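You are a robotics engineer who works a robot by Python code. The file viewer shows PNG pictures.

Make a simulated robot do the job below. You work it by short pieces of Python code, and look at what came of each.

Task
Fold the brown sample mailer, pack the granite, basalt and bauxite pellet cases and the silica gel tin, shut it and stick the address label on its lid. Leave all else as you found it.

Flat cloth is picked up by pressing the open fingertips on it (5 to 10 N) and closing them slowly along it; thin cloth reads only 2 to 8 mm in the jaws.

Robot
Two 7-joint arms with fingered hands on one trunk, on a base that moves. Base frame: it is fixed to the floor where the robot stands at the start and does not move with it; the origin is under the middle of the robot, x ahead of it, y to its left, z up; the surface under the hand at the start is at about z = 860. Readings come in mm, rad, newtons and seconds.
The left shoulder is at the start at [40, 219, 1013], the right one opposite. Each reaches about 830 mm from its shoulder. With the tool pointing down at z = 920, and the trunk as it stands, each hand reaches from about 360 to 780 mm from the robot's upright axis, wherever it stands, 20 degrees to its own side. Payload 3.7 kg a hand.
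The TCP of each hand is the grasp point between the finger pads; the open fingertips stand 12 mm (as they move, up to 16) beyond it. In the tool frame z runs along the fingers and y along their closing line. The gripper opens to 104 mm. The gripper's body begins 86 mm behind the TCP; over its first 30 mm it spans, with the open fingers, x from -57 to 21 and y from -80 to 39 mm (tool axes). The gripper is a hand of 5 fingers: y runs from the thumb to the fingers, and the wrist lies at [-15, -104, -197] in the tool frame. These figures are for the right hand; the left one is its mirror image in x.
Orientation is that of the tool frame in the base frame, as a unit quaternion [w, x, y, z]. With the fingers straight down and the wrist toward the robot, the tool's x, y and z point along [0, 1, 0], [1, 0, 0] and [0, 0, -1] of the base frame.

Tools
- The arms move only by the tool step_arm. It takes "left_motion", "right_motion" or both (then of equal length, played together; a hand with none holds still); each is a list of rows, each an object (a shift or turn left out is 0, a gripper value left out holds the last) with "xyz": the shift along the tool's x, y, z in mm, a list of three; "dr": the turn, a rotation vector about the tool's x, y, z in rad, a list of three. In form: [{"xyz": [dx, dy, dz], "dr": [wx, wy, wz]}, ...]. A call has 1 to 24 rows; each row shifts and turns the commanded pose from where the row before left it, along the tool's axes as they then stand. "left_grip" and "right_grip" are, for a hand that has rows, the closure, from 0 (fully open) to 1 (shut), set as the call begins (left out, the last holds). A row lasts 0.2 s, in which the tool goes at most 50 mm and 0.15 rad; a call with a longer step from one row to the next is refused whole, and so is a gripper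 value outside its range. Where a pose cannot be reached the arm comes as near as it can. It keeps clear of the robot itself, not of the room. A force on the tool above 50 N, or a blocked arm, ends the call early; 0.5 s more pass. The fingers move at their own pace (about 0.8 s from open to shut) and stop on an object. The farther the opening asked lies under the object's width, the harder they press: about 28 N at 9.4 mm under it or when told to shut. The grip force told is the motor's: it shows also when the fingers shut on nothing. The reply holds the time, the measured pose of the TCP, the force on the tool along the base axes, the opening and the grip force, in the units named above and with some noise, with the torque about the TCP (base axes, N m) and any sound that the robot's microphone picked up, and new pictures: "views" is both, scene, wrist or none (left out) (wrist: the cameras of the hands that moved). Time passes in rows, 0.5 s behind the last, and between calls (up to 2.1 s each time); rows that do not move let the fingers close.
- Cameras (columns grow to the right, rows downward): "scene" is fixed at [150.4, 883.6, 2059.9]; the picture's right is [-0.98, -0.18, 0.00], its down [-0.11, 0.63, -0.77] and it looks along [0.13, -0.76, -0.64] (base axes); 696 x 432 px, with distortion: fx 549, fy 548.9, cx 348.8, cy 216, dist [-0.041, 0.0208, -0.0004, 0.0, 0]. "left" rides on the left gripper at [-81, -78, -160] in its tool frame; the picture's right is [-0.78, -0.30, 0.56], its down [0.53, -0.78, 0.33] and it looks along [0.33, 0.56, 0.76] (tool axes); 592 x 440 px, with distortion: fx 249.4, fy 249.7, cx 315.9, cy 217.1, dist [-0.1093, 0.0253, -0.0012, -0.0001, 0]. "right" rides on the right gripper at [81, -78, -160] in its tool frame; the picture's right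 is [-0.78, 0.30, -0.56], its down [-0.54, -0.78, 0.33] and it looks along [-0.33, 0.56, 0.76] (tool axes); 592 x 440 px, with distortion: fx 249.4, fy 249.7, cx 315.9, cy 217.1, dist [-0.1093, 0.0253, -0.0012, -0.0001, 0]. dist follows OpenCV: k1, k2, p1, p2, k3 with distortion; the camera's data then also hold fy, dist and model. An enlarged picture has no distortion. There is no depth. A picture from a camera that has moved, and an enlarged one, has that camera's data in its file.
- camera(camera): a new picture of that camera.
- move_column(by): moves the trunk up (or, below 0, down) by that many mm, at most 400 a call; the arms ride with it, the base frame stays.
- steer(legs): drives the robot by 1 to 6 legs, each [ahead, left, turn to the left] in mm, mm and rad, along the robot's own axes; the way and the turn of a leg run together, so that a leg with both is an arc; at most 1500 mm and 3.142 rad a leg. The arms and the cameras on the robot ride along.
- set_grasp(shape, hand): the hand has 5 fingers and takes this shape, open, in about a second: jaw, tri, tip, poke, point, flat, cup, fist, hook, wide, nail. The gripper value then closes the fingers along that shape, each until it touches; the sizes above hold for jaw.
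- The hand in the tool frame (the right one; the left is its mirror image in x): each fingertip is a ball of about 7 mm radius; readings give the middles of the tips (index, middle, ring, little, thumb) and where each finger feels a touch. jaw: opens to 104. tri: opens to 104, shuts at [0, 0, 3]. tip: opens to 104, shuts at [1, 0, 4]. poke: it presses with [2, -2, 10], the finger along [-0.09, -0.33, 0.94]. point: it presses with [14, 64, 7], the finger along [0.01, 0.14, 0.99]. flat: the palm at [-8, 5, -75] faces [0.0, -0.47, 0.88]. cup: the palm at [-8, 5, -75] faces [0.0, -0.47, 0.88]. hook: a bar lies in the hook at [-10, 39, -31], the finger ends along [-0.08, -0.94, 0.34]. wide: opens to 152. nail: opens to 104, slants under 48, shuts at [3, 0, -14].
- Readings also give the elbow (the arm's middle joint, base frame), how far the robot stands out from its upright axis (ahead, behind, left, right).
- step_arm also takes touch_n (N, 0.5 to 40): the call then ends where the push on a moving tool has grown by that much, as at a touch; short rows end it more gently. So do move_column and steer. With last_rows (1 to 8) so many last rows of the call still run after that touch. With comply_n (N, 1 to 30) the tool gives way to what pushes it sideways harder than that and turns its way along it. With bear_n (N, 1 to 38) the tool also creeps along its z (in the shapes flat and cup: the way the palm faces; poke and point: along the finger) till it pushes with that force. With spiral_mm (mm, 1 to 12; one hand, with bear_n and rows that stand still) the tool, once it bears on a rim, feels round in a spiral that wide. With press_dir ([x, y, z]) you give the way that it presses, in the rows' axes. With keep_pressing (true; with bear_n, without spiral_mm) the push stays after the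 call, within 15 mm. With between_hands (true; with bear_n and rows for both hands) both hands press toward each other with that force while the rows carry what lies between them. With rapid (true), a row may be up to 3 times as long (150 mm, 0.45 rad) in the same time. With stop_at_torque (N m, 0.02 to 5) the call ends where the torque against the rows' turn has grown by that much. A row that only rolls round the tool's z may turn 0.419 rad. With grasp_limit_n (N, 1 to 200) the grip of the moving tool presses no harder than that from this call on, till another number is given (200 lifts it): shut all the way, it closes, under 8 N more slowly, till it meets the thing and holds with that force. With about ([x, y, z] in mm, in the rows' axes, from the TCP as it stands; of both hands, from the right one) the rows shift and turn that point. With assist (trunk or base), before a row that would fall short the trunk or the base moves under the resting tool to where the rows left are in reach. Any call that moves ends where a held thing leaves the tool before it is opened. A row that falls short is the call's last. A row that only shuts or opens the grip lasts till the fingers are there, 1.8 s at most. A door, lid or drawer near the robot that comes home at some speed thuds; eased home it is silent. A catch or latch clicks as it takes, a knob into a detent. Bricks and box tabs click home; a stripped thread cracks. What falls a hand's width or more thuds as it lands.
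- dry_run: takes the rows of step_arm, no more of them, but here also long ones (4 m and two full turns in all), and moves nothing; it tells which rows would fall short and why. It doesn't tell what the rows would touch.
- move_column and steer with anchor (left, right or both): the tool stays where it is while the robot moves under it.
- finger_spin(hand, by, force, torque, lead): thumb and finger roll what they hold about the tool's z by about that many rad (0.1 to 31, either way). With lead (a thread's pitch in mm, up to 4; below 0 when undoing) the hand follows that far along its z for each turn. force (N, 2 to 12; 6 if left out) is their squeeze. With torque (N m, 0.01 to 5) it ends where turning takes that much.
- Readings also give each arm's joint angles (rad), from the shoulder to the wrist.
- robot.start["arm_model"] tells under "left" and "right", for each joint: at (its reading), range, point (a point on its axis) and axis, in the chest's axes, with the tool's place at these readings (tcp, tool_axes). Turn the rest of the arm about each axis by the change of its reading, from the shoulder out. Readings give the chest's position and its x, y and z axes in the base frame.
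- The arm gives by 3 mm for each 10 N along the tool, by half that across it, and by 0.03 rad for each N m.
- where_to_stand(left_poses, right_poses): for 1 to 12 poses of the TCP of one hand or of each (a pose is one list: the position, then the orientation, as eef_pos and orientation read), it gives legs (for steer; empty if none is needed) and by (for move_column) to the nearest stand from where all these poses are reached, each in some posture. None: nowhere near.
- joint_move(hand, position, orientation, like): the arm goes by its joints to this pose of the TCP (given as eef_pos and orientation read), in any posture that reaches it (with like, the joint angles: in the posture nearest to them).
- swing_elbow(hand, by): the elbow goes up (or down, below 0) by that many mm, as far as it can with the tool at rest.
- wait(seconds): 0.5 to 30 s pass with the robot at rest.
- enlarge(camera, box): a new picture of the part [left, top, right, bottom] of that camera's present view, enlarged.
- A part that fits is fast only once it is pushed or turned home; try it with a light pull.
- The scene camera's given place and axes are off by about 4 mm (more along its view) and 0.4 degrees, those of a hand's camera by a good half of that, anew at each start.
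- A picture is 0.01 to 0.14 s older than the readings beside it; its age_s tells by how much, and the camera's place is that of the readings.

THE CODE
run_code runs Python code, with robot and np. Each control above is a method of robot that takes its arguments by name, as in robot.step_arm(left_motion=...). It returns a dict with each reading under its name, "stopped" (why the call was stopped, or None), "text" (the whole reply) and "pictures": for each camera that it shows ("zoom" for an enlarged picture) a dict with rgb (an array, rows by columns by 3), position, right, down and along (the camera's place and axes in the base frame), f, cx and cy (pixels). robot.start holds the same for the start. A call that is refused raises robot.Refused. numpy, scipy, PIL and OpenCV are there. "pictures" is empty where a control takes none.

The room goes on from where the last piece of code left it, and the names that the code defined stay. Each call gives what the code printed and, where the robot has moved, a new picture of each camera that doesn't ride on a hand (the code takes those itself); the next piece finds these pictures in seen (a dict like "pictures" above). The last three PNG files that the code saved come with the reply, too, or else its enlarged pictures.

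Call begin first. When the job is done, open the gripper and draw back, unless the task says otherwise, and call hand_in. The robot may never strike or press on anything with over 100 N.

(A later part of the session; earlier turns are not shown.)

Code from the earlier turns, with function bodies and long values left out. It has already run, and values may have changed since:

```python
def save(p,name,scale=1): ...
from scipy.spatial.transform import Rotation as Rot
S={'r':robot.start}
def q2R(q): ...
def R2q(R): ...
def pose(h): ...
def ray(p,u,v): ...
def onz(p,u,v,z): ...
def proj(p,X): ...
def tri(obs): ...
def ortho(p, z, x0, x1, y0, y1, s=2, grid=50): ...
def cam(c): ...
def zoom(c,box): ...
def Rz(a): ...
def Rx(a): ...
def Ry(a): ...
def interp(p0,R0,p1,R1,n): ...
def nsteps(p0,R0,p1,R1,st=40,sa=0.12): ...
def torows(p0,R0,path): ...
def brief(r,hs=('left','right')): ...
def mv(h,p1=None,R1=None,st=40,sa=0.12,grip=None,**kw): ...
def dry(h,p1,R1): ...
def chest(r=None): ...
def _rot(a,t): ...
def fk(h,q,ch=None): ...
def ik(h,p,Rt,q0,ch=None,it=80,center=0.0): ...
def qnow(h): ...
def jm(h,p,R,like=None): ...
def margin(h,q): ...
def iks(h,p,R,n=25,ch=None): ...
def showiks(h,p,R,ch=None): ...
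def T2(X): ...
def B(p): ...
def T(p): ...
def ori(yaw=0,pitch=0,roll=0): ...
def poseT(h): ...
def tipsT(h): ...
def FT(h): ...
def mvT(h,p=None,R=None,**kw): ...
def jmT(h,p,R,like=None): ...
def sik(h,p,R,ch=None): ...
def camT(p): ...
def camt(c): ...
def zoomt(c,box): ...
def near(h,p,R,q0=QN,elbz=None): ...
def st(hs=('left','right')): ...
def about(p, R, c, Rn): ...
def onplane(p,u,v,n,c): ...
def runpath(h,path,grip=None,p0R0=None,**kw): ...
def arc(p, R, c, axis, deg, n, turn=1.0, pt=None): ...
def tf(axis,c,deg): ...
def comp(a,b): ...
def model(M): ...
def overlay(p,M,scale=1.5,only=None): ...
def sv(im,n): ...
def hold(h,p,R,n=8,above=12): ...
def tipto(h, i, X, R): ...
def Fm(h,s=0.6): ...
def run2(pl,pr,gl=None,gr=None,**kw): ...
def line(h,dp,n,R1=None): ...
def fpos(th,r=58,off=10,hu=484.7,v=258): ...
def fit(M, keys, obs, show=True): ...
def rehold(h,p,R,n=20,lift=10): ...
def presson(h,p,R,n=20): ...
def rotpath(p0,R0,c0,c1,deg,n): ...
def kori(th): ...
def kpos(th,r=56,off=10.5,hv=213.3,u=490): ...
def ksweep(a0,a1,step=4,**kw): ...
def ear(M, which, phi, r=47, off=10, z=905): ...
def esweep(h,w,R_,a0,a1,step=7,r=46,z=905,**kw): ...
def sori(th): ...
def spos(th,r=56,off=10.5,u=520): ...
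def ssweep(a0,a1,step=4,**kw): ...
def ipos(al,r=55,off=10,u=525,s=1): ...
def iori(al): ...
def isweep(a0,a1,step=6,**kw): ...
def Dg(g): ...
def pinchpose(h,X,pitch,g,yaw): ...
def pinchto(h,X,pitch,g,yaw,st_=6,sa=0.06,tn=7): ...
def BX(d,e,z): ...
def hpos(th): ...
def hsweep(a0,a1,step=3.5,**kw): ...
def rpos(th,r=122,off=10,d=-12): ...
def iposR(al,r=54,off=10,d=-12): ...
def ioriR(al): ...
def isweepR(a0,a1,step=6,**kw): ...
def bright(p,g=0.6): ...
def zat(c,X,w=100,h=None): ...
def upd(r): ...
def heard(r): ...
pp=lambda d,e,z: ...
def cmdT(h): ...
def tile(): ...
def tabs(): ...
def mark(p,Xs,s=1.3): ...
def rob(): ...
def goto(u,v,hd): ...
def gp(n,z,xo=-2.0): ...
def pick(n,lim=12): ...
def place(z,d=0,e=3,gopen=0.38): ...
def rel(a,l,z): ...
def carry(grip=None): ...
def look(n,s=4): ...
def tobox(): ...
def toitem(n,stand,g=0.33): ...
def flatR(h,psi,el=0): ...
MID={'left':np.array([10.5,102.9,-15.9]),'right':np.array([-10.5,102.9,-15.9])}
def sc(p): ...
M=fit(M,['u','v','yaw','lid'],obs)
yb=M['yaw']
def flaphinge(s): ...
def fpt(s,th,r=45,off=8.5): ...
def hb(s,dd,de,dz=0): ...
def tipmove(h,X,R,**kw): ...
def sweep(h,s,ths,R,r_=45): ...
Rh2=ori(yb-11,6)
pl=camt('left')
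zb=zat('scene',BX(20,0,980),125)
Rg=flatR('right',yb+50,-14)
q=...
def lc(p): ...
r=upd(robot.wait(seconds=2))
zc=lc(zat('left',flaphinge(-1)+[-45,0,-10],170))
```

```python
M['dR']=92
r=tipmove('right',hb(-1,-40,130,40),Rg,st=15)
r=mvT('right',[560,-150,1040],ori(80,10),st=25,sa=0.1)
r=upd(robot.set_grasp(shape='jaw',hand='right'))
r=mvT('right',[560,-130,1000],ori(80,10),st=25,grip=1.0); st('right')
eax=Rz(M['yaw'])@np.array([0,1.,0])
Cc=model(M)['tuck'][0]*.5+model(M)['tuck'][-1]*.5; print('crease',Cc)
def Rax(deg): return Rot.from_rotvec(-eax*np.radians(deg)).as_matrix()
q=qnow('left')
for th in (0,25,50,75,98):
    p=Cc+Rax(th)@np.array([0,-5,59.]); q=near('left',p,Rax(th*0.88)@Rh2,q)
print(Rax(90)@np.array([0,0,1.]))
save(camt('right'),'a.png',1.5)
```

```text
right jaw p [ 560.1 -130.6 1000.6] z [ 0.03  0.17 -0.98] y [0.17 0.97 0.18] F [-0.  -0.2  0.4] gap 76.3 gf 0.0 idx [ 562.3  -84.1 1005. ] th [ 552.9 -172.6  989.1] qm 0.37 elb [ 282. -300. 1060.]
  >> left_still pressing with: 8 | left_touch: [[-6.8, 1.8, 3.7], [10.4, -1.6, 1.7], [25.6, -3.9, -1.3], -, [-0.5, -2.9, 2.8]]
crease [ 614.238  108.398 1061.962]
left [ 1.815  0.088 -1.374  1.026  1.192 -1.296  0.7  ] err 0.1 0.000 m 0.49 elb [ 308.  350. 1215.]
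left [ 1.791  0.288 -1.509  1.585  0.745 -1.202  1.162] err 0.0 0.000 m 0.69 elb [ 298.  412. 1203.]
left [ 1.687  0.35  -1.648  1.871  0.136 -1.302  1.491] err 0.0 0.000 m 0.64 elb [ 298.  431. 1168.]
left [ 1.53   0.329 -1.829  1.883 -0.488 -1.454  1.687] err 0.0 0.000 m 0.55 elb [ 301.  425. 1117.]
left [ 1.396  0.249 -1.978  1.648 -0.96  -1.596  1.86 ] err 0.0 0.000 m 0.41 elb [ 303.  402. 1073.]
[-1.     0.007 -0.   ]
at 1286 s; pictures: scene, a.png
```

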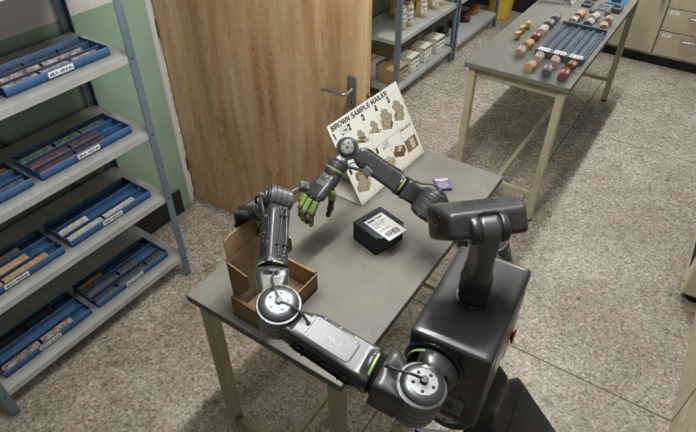

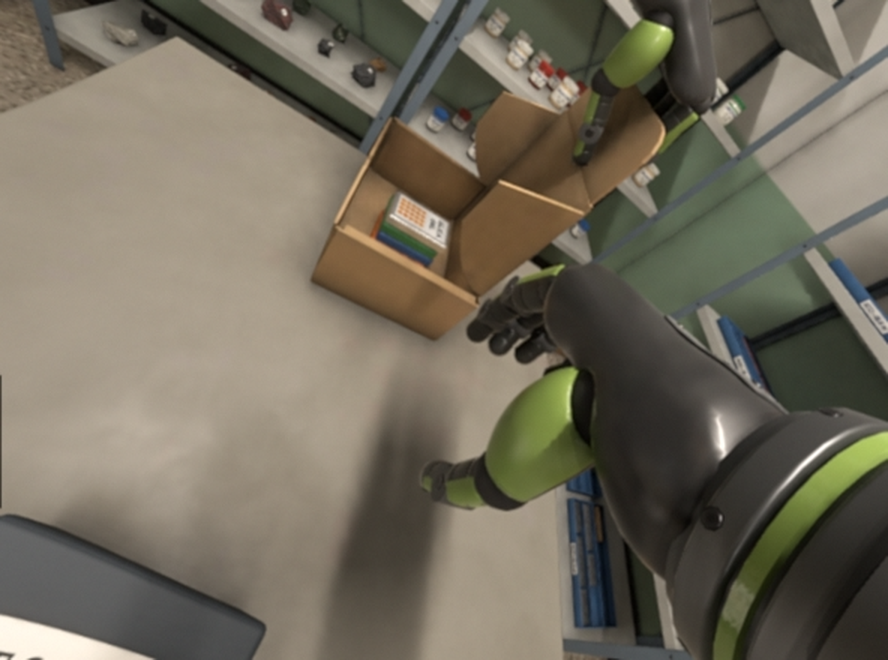

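```python
r=upd(robot.step_arm(left_motion=[{'xyz':[0,0,-1.5]},{},{}]))
r=upd(robot.step_arm(left_motion=[{}]*5,left_grip=0.75))
r=mvT('left',Cc+[0.5,-5,56],Rh2,st=8,touch_n=2)
r=upd(robot.step_arm(left_motion=[{}]*3,left_grip=0.9))
r=upd(robot.step_arm(left_motion=[{}]*5,left_grip=1.0)); st('left')
p0,R0=poseT('left'); pp0=p0+R0@np.array([0,0,3.]); v0=pp0-Cc; print(v0)
def tuckpose(th,lead=0,dz=0,dd=0):
    R=Rax(0.9*th+lead)@R0; X=Cc+Rax(th)@v0+[dd,0,dz]; return X-R@np.array([0,0,3.]),R
prev=(p0,R0)
def tuckgo(th,lead=0,dz=0,dd=0,n=4):
    global prev
    p,R=tuckpose(th,lead,dz,dd)
    r=runpath('left',interp(*prev,p,R,n),p0R0=prev); prev=(p,R)
    F=Fm('left'); print(th,'F',np.round(F,1),'gap',S['r']['left_finger_gap'],r['stopped'],np.round(S['r']['left_wrist_torque'],2)); return F
for th,lead,dz in ((8,5,-2),(16,6,-3),(27,6,-3),(40,4,-3)):
    F=tuckgo(th,lead,dz)
    if np.linalg.norm(F)>18: break
pr=camt('right'); sv(overlay(pr,{**M,'tuck':th},1.8,only=['base','lid','tuck']),'a.png')
```

```text
left jaw p [ 616.8  103.6 1112.4] z [ 0.09 -0.02 -1.  ] y [ 0.97 -0.2   0.1 ] F [0.7 0.3 0.5] gap 0.3 gf 27.9 idx [ 622.5   95.3 1109.4] th [ 610.8  104.2 1109.5] qm 0.50 elb [ 307.  351. 1209.]
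  >> left_mean force: [0.13, 0.22, 0.22] | left_touch: [[-7.5, 3.2, 3.8], [11.2, -0.6, 2.1], [26.4, -3.4, 0.0], -, [-0.7, -1.4, 2.4]] | right_mean force: [-0.04, 0.05, -0.14]
[ 2.825 -4.922 47.452]
8 F [-0.1  1.3  3.9] gap 0.3 None [ 0.04  0.05 -0.08]
16 F [-0.8  1.2  5.5] gap 0.3 None [ 0.01  0.08 -0.12]
27 F [-1.7  0.8  6.4] gap 0.3 None [ 0.11  0.12 -0.18]
40 F [-2.   1.5  8.8] gap 0.3 None [ 0.08  0.05 -0.15]
at 1307 s; pictures: scene, a.png
```

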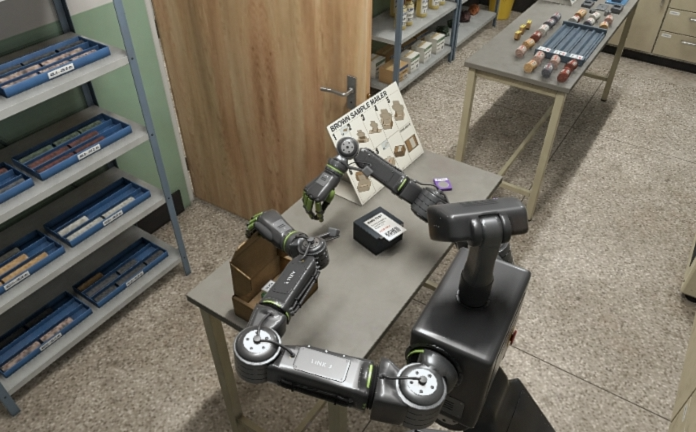

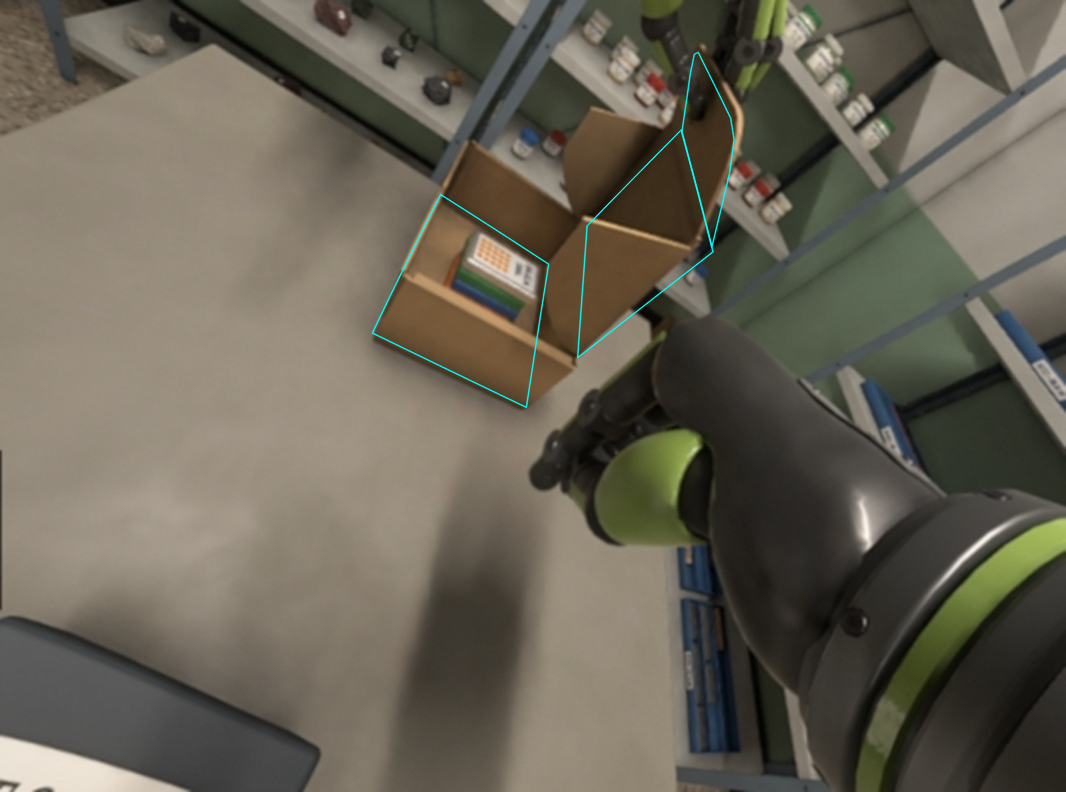

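```python
z=zat('right',Cc+[-20,-40,-20],150)
sv(overlay(z,{**M,'lid':3,'tuck':25},1.6,only=['lid','tuck']),'a.png')
save(zat('scene',BX(40,20,1020),110),'b.png',1.4); st('left')
```

```text
left jaw p [ 580.1  102.8 1106.7] z [ 0.72 -0.03 -0.7 ] y [ 0.68 -0.21  0.71] F [-1.9  1.2  8.9] gap 0.3 gf 28.1 idx [ 586.5   94.6 1108.6] th [ 577.   103.9 1101. ] qm 0.71 elb [ 297.  431. 1170.]
  >> left_mean force: [-1.27, 2.22, 8.84] | left_touch: [[-7.1, 3.2, 3.3], [9.9, -0.2, 1.9], [29.4, -3.1, -1.8], [41.7, -2.2, -13.7], [1.7, -1.9, 2.9]] | right_mean force: [0.17, -0.14, -0.24]
at 1307 s; pictures: a.png, b.png
```

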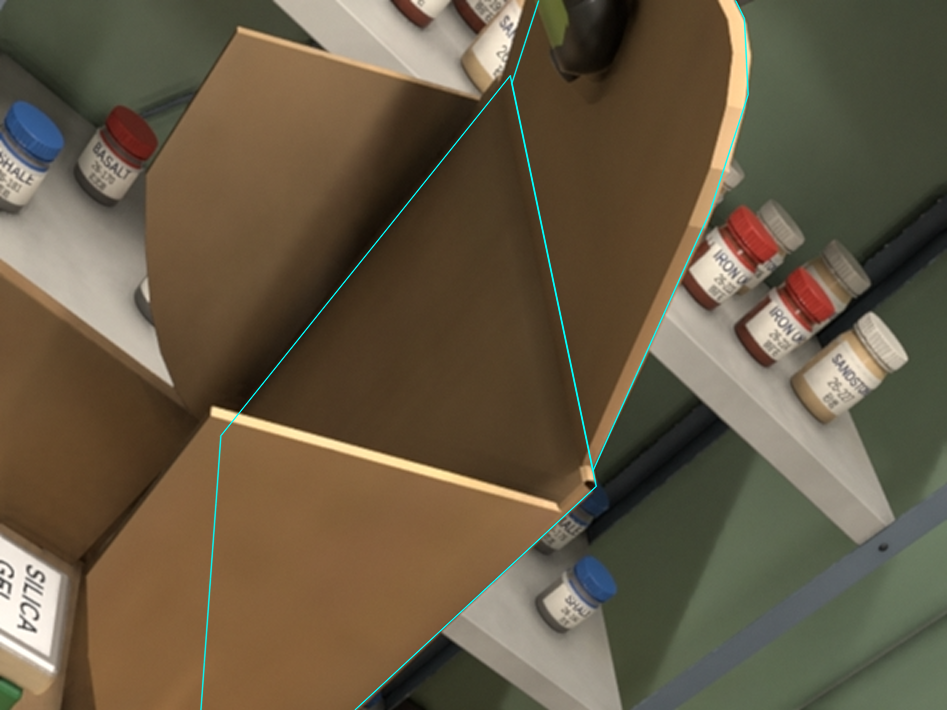

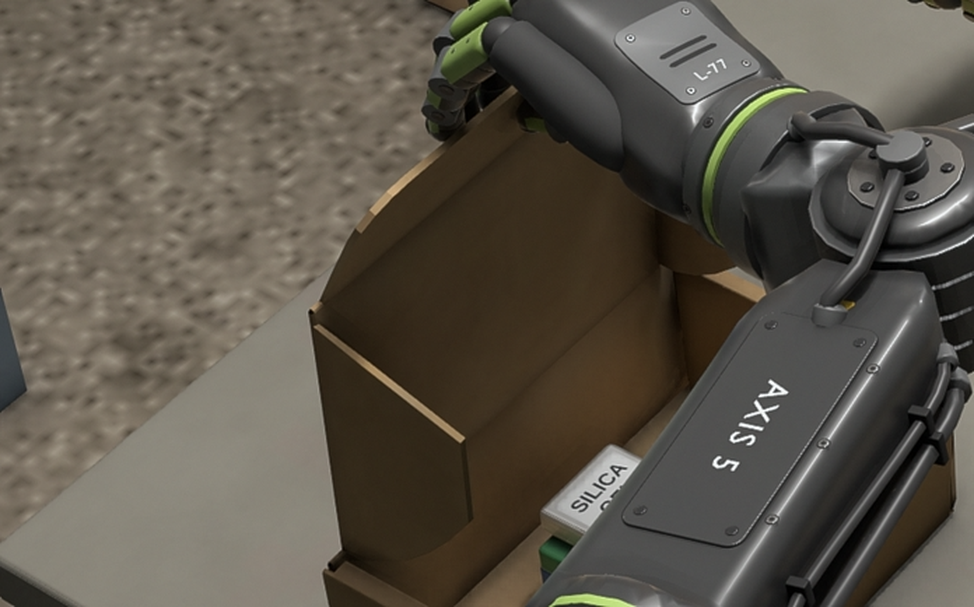

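```python
for th,lead,dz in ((52,0,-3),(64,-2,-3),(76,-2,-2.5)):
    F=tuckgo(th,lead,dz)
    if np.linalg.norm(F)>18: break
z=zat('right',Cc+[-20,-40,-20],150)
sv(overlay(z,{**M,'lid':0,'tuck':72},1.6,only=['lid','tuck']),'a.png'); st('left')
save(camt('right'),'b.png',1.5)
```

```text
52 F [-1.7  0.9  8.7] gap 0.3 None [-0.01  0.   -0.07]
64 F [-1.7 -0.   7.7] gap 0.3 None [-0.06 -0.03 -0.04]
76 F [-1.2  0.   6.1] gap 0.3 None [-0.1  -0.08  0.06]
left jaw p [ 562.7  102.1 1078.4] z [ 0.95 -0.03 -0.3 ] y [ 0.29 -0.2   0.93] F [-1.4 -0.1  6. ] gap 0.3 gf 28.3 idx [ 568.2   94.2 1082.3] th [ 563.3  102.5 1072. ] qm 0.61 elb [ 295.  432. 1100.]
  >> left_mean force: [-1.13, 0.49, 6.07] | left_touch: [[-8.2, 2.5, 4.7], [9.5, -0.5, 3.0], [26.2, -3.3, -0.6], -, [0.1, -1.5, 2.7]] | right_mean force: [-0.2, 0.02, 0.01]
at 1312 s; pictures: scene, a.png, b.png
```

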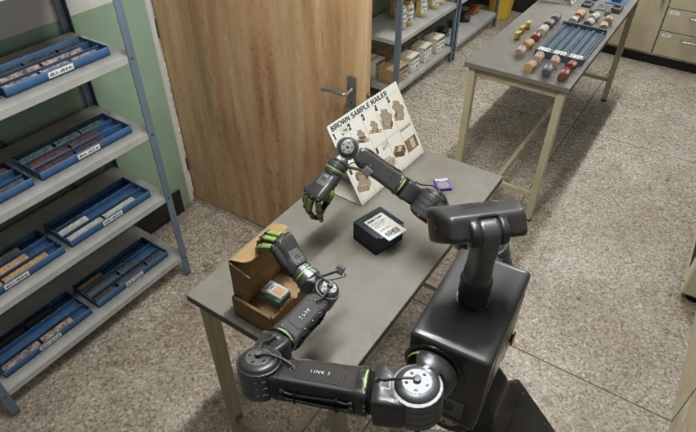

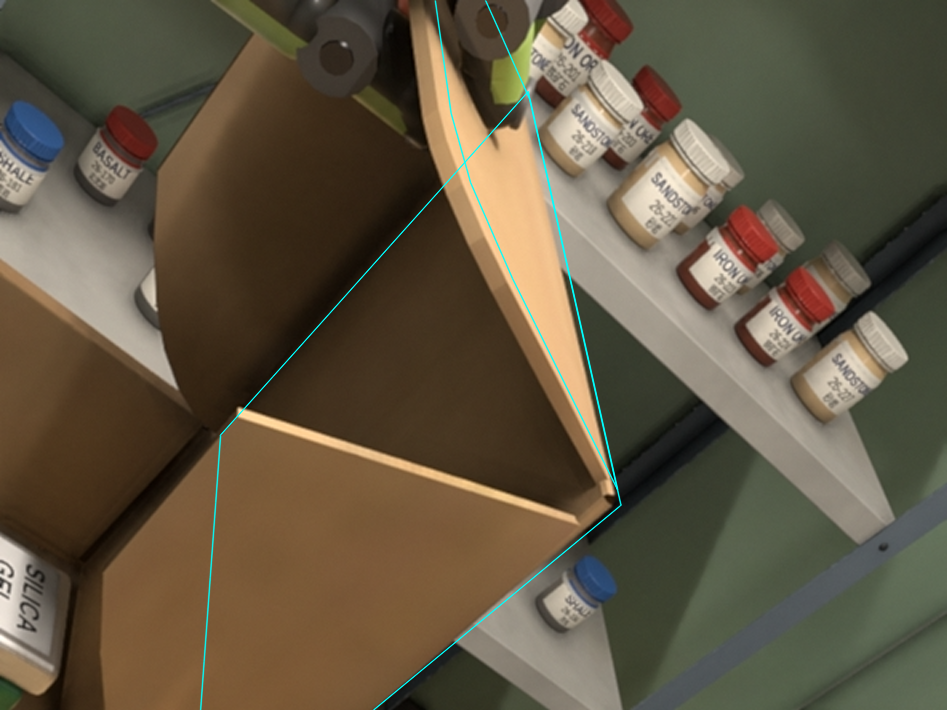

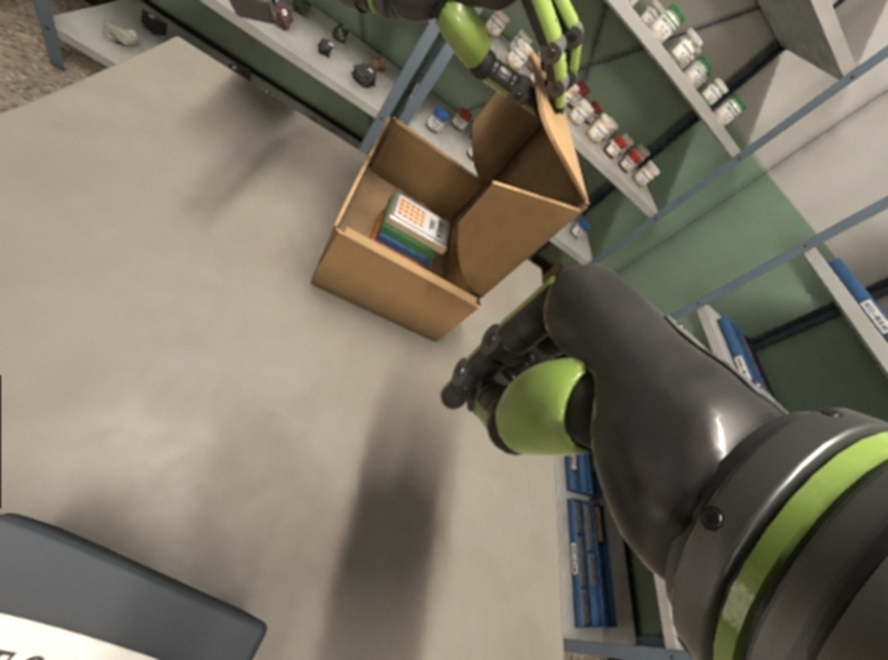

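```python
for th,lead,dz in ((88,0,-2),(99,0,-2)):
    F=tuckgo(th,lead,dz)
z=zat('right',Cc+[-20,-40,-20],150)
sv(overlay(z,{**M,'lid':0,'tuck':98},1.6,only=['lid','tuck']),'a.png')
for th in (88,78,70): F=tuckgo(th,0,0)
r=upd(robot.step_arm(left_motion=[{}]*5,left_grip=0.7))
r=upd(robot.step_arm(left_motion=[{'xyz':[0,0,-10]}]*5)); st('left')
r=upd(robot.wait(seconds=1.5))
z=zat('right',Cc+[-20,-40,-20],150)
sv(overlay(z,{**M,'lid':0,'tuck':66},1.6,only=['lid','tuck']),'b.png')
```

```text
88 F [-1.  -0.2  5.3] gap 0.3 None [-0.04 -0.08 -0.01]
99 F [-1.   0.   4.8] gap 0.3 None [-0.07 -0.06  0.  ]
88 F [-0.7  0.1  2.8] gap 0.3 None [-0.09  0.01  0.01]
78 F [-0.3  0.4  1.6] gap 0.3 None [-0.06  0.    0.01]
70 F [0.1 0.2 1.2] gap 0.3 None [-0.08  0.    0.01]
left jaw p [ 518.4  105.1 1098.4] z [ 0.93 -0.03 -0.37] y [ 0.36 -0.21  0.91] F [-0.1 -0.1 -0.5] gap 28.7 gf 0.1 idx [ 529.7   95.2 1116.4] th [ 512.8  110.2 1076.6] qm 0.45 elb [ 295.  439. 1118.]
at 1326 s; pictures: scene, a.png, b.png
```

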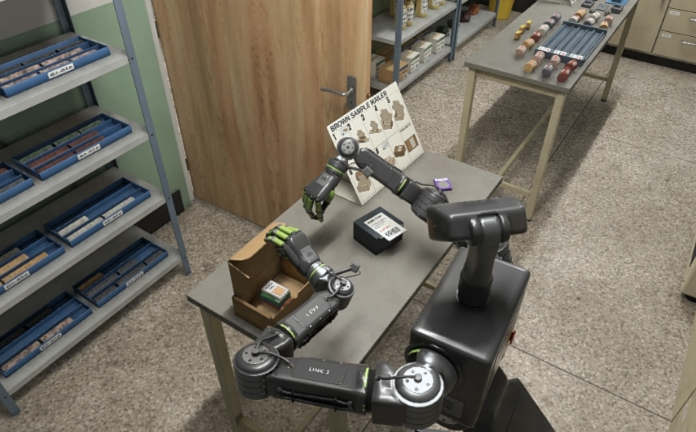

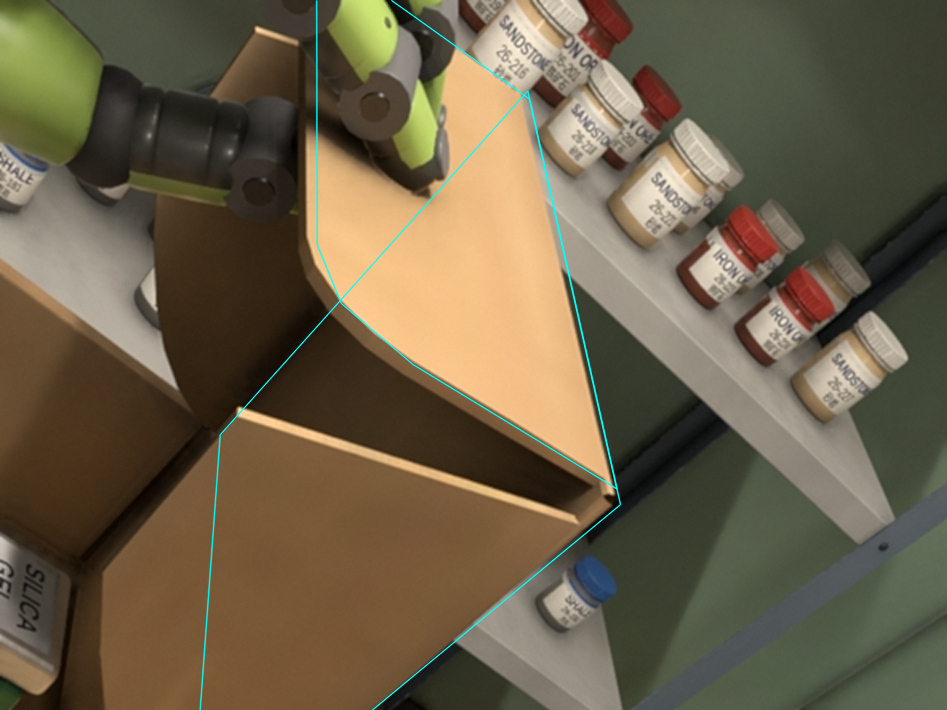

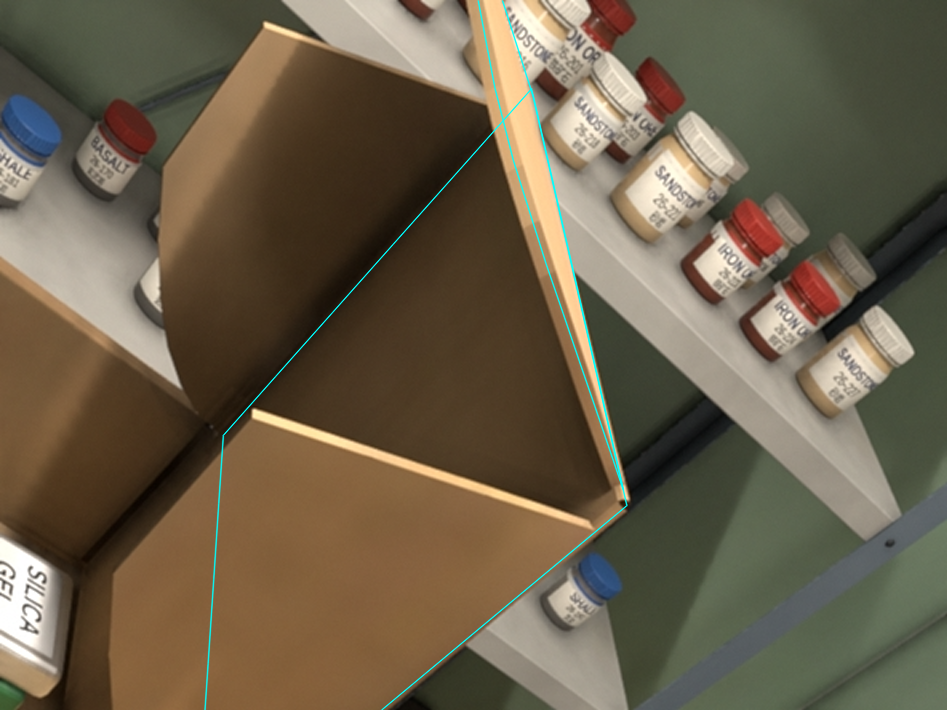

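```python
M.update(tuck=66.5,lid=-0.5)
r=mvT('left',[480,110,1130],ori(-20,50),st=20,sa=0.1)
r=upd(robot.steer(legs=[[0.,0.,float(np.radians(9))]],anchor='both')); print(rob(),r['stopped'])
r=upd(robot.set_grasp(shape='poke',hand='left')); print(r['left_fingertips'])
BALL=np.array([-1,3.5,3.2])
def lidpt(beta,tt,r_,e,off=7.0):
    P=model({**M,'lid':90-beta,'tuck':tt})['tuck']; C=(P[0]+P[-1])/2; t=P[1]-P[0]; t/=np.linalg.norm(t)
    ea=Rz(M['yaw'])@np.array([0,1.,0]); n=np.cross(ea,t)
    if n@np.array([-1,0,1.])<0: n=-n
    return C+r_*t+off*n+e*ea
EB=-25
def bpose(beta,tt):
    g=24-(beta-tt); pit=35+27*g/102; r_=38-6.5*np.radians(g-(pit-35))
    R=ori(M['yaw']-18,pit); return lidpt(beta,tt,r_,EB)-R@BALL,R
q=qnow('left')
for b,tt in ((90.5,66.5),(75,72),(58,84),(45,100),(30,105),(16,100)):
    p,R=bpose(b,tt); print(b,tt,p.round(1),end=' '); q=near('left',p,R,q)
RA=ori(M['yaw']+90,0)
q=near('right',BX(100,-130,1000),RA,qnow('right')); q=near('right',BX(100,EB,900),RA,q); near('right',BX(84,EB,890),RA,q);
```

```text
(np.float64(-24.33359022200208), np.float64(101.95884653578464), np.float64(13.05864702618443)) None
[[-0.4, 6.9, 4.5], [9.1, -2.4, -42.5], [25.4, -6.5, -52.7], [37.7, -7.9, -55.3], [-11.6, 1.4, -37.8]]
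90.5 66.5 [ 576.    86.1 1084.5] left [ 1.705  0.17  -1.585  1.587  0.538 -0.91   1.307] err 0.0 0.000 m 0.57 elb [ 264.  427. 1182.]
75 72 [ 537.7   86.3 1066.7] left [ 1.627  0.234 -1.602  1.805  0.282 -1.027  1.473] err 0.0 0.000 m 0.64 elb [ 259.  447. 1156.]
58 84 [ 505.2   86.6 1033.5] left [ 1.482  0.271 -1.66   1.955 -0.065 -1.139  1.611] err 0.0 0.000 m 0.56 elb [ 254.  457. 1110.]
45 100 [ 492.3   86.6 1001.5] left [ 1.339  0.282 -1.731  1.966 -0.4   -1.18   1.717] err 0.0 0.000 m 0.55 elb [ 244.  459. 1065.]
30 105 [481.2  86.7 969.3] left [ 1.224  0.282 -1.795  1.927 -0.653 -1.207  1.809] err 0.0 0.000 m 0.59 elb [ 234.  456. 1030.]
16 100 [473.5  86.7 939.1] left [ 1.147  0.275 -1.844  1.872 -0.804 -1.225  1.88 ] err 0.0 0.000 m 0.64 elb [ 225.  452. 1007.]
right [ 1.446  0.48  -0.751  0.627  1.494 -1.698 -1.211] err 0.1 0.000 m 0.31 elb [ 376. -170. 1119.]
right [ 1.313  0.284 -0.794  0.557  1.443 -1.457 -1.207] err 0.0 0.000 m 0.52 elb [ 377. -109. 1075.]
right [ 1.231  0.348 -0.791  0.747  1.444 -1.447 -1.115] err 0.0 0.000 m 0.56 elb [ 370. -130. 1052.]
at 1331 s; pictures: scene
```

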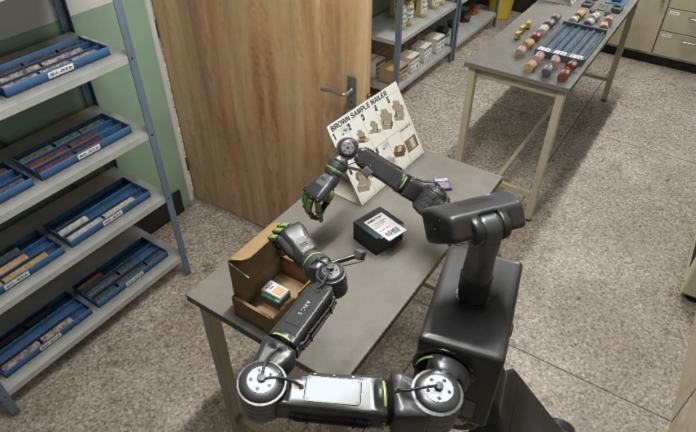

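```python
p,R=bpose(90.5,66.5)
r=mvT('left',p+[-20,0,45],R,st=20,sa=0.1); BALL=np.array(S['r']['left_fingertips'][0])-[0,.8,.7]; print(BALL)
p,R=bpose(90.5,66.5)
r=mvT('left',p+[0,0,6],R,st=6,touch_n=2); st('left')
prev=poseT('left')
def closego(b,tt,n=4):
    global prev
    p,R=bpose(b,tt); r=runpath('left',interp(*prev,p,R,n),p0R0=prev); prev=(p,R)
    F=Fm('left'); print(b,tt,'F',np.round(F,1),S['r'].get('left_touch'),r['stopped']); return F
for b,tt in ((88,67.5),(82,69),(75,72),(67,77),(58,84)):
    F=closego(b,tt)
    if np.linalg.norm(F)>7: break
Mm={**M,'lid':90-b,'tuck':tt}
z=zat('right',BX(0,-40,980),230); sv(overlay(z,Mm,1.6,only=['base','lid','tuck']),'a.png')
sv(overlay(zat('scene',BX(10,20,970),115),Mm,1.5,only=['lid','tuck']),'b.png'); save(camt('left'),'c.png',1.5)
```

```text
[-1.9  0.2  2.3]
left poke p [ 580.3   85.7 1090.3] z [ 0.55 -0.18 -0.82] y [ 0.77 -0.26  0.58] F [0.8 1.5 0.7] gap 0.1 gf 0.1 idx [ 582.1   83.1 1088.4] th [ 553.2   88.  1122.4] qm 0.58 elb [ 263.  427. 1175.]
  >> left_touch: [-, -, -, -, [-2.1, -24.1, -19.1]]
88 67.5 F [ 0.6 -0.3  1.2] [[-2.9, -4.7, 5.8], None, None, None, None] None
82 69 F [ 0.5 -0.2  1.1] [[-2.4, -3.7, 7.2], None, None, None, None] None
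75 72 F [ 0.6 -0.1  2.1] [[-1.8, -4.7, 6.8], None, None, None, None] None
67 77 F [-0.   0.2  2.6] [[-2.9, -1.1, 7.2], None, None, None, None] None
58 84 F [-1.3  0.8  4.2] [[3.3, 2.3, 10.0], None, None, None, None] None
at 1344 s; pictures: scene, a.png, b.png, c.png
```

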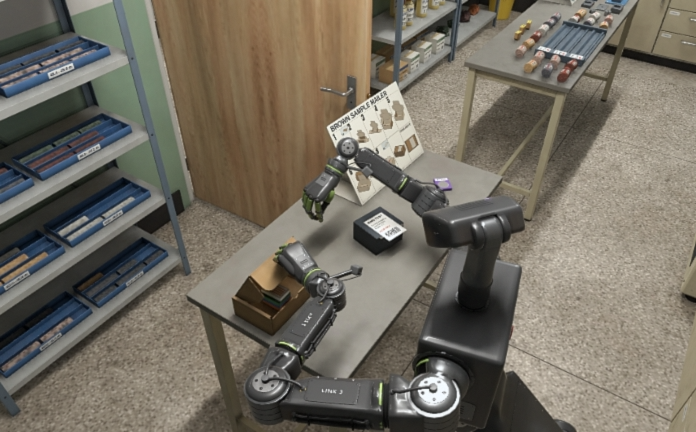

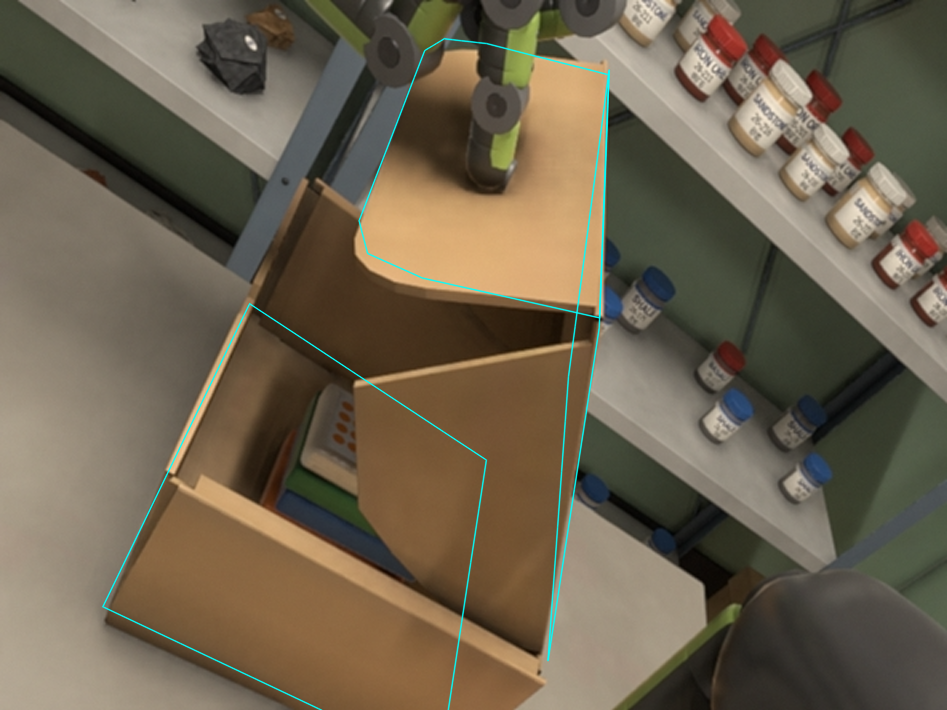

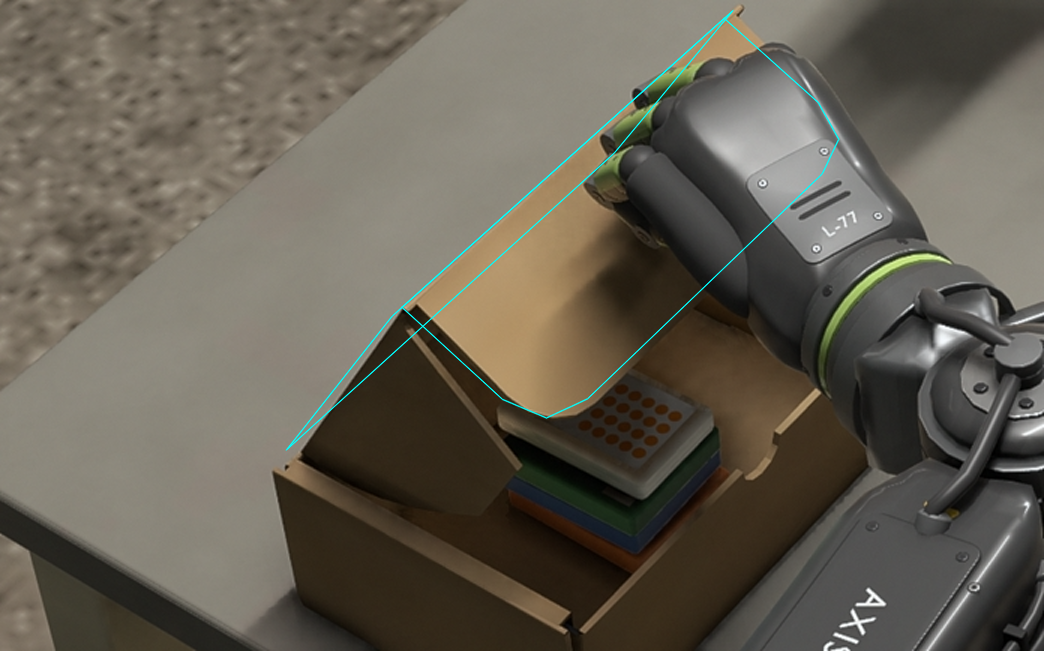

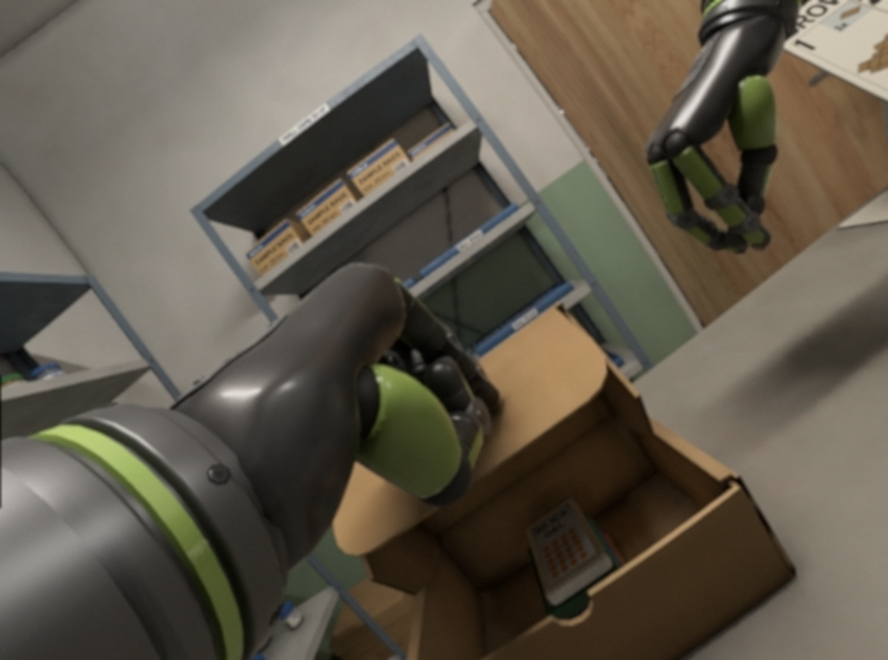

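```python
RA=ori(M['yaw']+90,22)
q=qnow('right')
for X in (BX(100,-190,960),BX(102,-120,900),BX(100,-28,887),BX(85,-28,885)): q=near('right',X,RA,q)
r=mvT('right',BX(100,-190,960),RA,st=20,sa=0.1)
r=mvT('right',BX(102,-120,895),RA,st=15,touch_n=3)
r=mvT('right',BX(100,-28,886),RA,st=10,touch_n=2)
r=mvT('right',BX(84.5,-28,885),RA,st=1.5,touch_n=1.5); st('right'); st('left')
sv(overlay(zat('scene',BX(30,0,950),125),Mm,1.5,only=['base']),'a.png'); save(camt('right'),'b.png',1.6)
```

```text
right [ 1.362  0.571 -0.578  0.344  1.72  -1.727 -1.558] err 0.0 0.000 m 0.28 elb [ 366. -201. 1093.]
right [ 1.214  0.484 -0.569  0.462  1.727 -1.564 -1.525] err 0.0 0.000 m 0.43 elb [ 364. -176. 1049.]
right [ 1.179  0.355 -0.597  0.539  1.696 -1.418 -1.423] err 0.0 0.000 m 0.50 elb [ 366. -137. 1033.]
right [ 1.094  0.411 -0.589  0.729  1.701 -1.393 -1.331] err 0.0 0.000 m 0.61 elb [ 355. -156. 1012.]
right jaw p [626.4  79.3 885.9] z [ 0.01  0.38 -0.93] y [0.   0.93 0.38] F [1.2 0.5 0.9] gap 0.0 gf 14.0 idx [620.2  80.8 882.4] th [626.7  85.5 892. ] qm 0.62 elb [ 352. -160. 1012.]
STOPPED: stopped in row 13 (right hand): the force on the tool changed by as much as was asked; the commanded pose now lies on the row's line, as far along as the tool got
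  >> left_touch: [[3.3, 3.4, 9.3], -, -, -, -] | right_touch: [-, -, -, -, [18.0, -24.1, -65.0]] | stopped in row 13 (right hand): the force on the tool changed by as much as was asked; the commanded pose now lies on the row's line, as far along as the tool got
left poke p [ 505.8   87.3 1036.5] z [ 0.71 -0.24 -0.66] y [ 0.63 -0.21  0.75] F [-0.1  0.3  2.1] gap 0.1 gf 0.0 idx [ 508.2   83.8 1035.7] th [ 473.8   91.2 1062.2] qm 0.55 elb [ 250.  456. 1098.]
STOPPED: stopped in row 13 (right hand): the force on the tool changed by as much as was asked; the commanded pose now lies on the row's line, as far along as the tool got
  >> left_touch: [[3.3, 3.4, 9.3], -, -, -, -] | right_touch: [-, -, -, -, [18.0, -24.1, -65.0]] | stopped in row 13 (right hand): the force on the tool changed by as much as was asked; the commanded pose now lies on the row's line, as far along as the tool got
at 1358 s; pictures: scene, a.png, b.png
```

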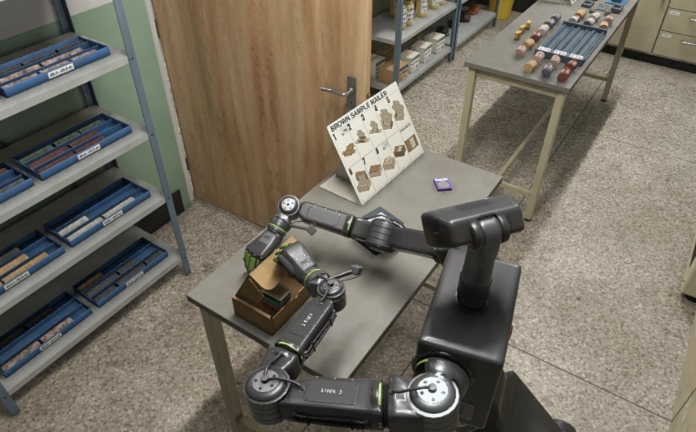

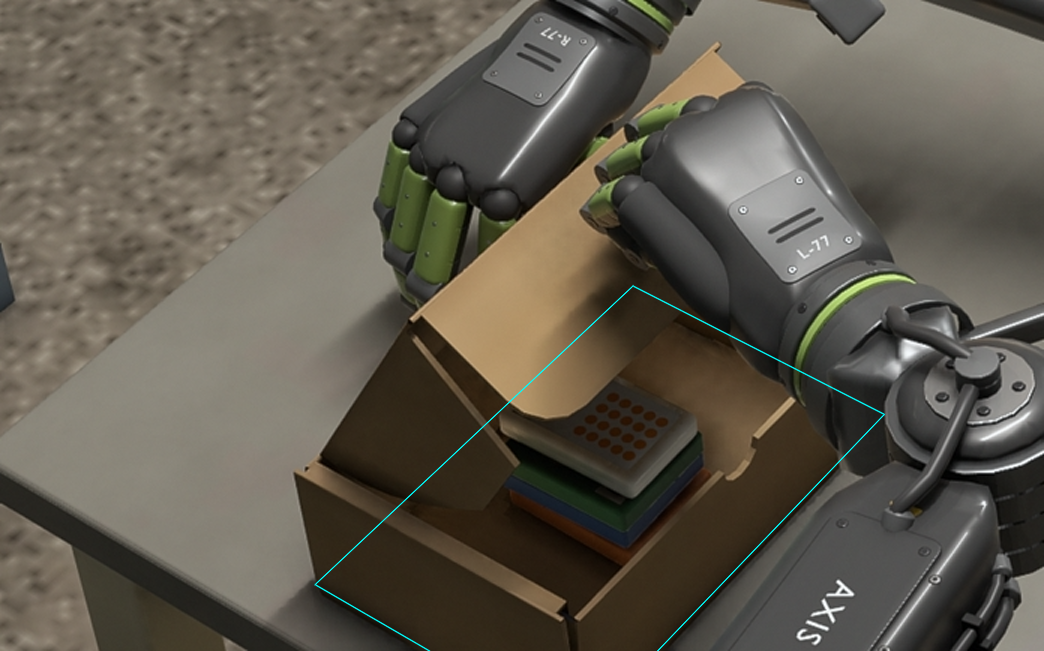

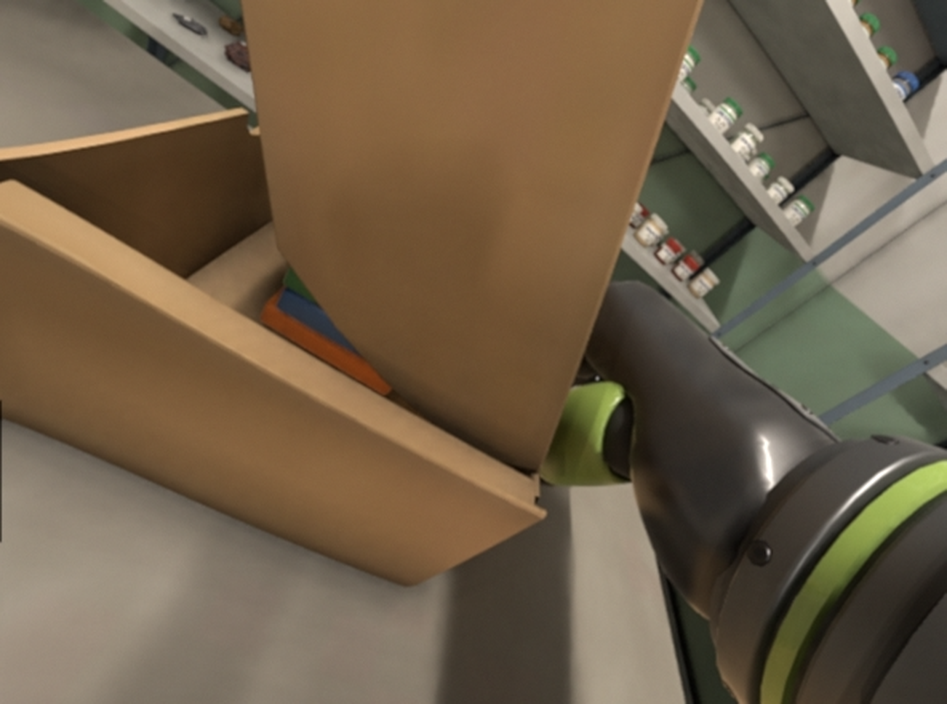

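```python
RA2=Rax(-5)@ori(M['yaw']+97,22); near('right',BX(84.5,-28,885),RA2,qnow('right'))
r=mvT('right',BX(85,-28,885),RA2,st=2,sa=0.03); st('right')
for b,tt in ((54,90),(48,97),(42,102)):
    F=closego(b,tt); print('    R',FT('right').round(1),S['r'].get('right_touch'))
    if np.linalg.norm(F)>9: break
Mm={**M,'lid':90-b,'tuck':tt}
sv(overlay(zat('scene',BX(0,20,950),105),Mm,1.5,only=['base','F','lid','tuck']),'a.png'); save(camt('left'),'b.png',1.6); save(camt('right'),'c.png',1.3)
```

```text
right [ 1.285  0.273 -0.607  0.269  1.696 -1.578 -1.555] err 6.4 0.006 m 0.23 elb [ 375. -109. 1062.]
right jaw p [625.9  81.  881.7] z [-0.11  0.37 -0.92] y [-0.06  0.92  0.38] F [ 0.3 -0.2 -1.4] gap 0.0 gf 28.1 idx [618.8  79.8 880.3] th [625.4  88.  888. ] qm 0.11 elb [ 375.  -97. 1073.]
  >> left_touch: [[4.0, 5.4, 10.4], -, -, -, -]
54 90 F [-1.3 -0.1  2.9] [[3.3, 4.7, 9.6], None, None, None, None] None
    R [ 0.6 -0.9 -0.1] None
48 97 F [-1.8  0.   2.6] [[2.7, 3.4, 9.3], None, None, None, None] None
    R [-0.5  0.2 -0.5] None
42 102 F [-1.4 -0.2  2.6] [[2.6, 1.0, 9.1], None, None, None, None] None
    R [ 0.7 -0.3 -0.2] None
at 1366 s; pictures: scene, a.png, b.png, c.png
```

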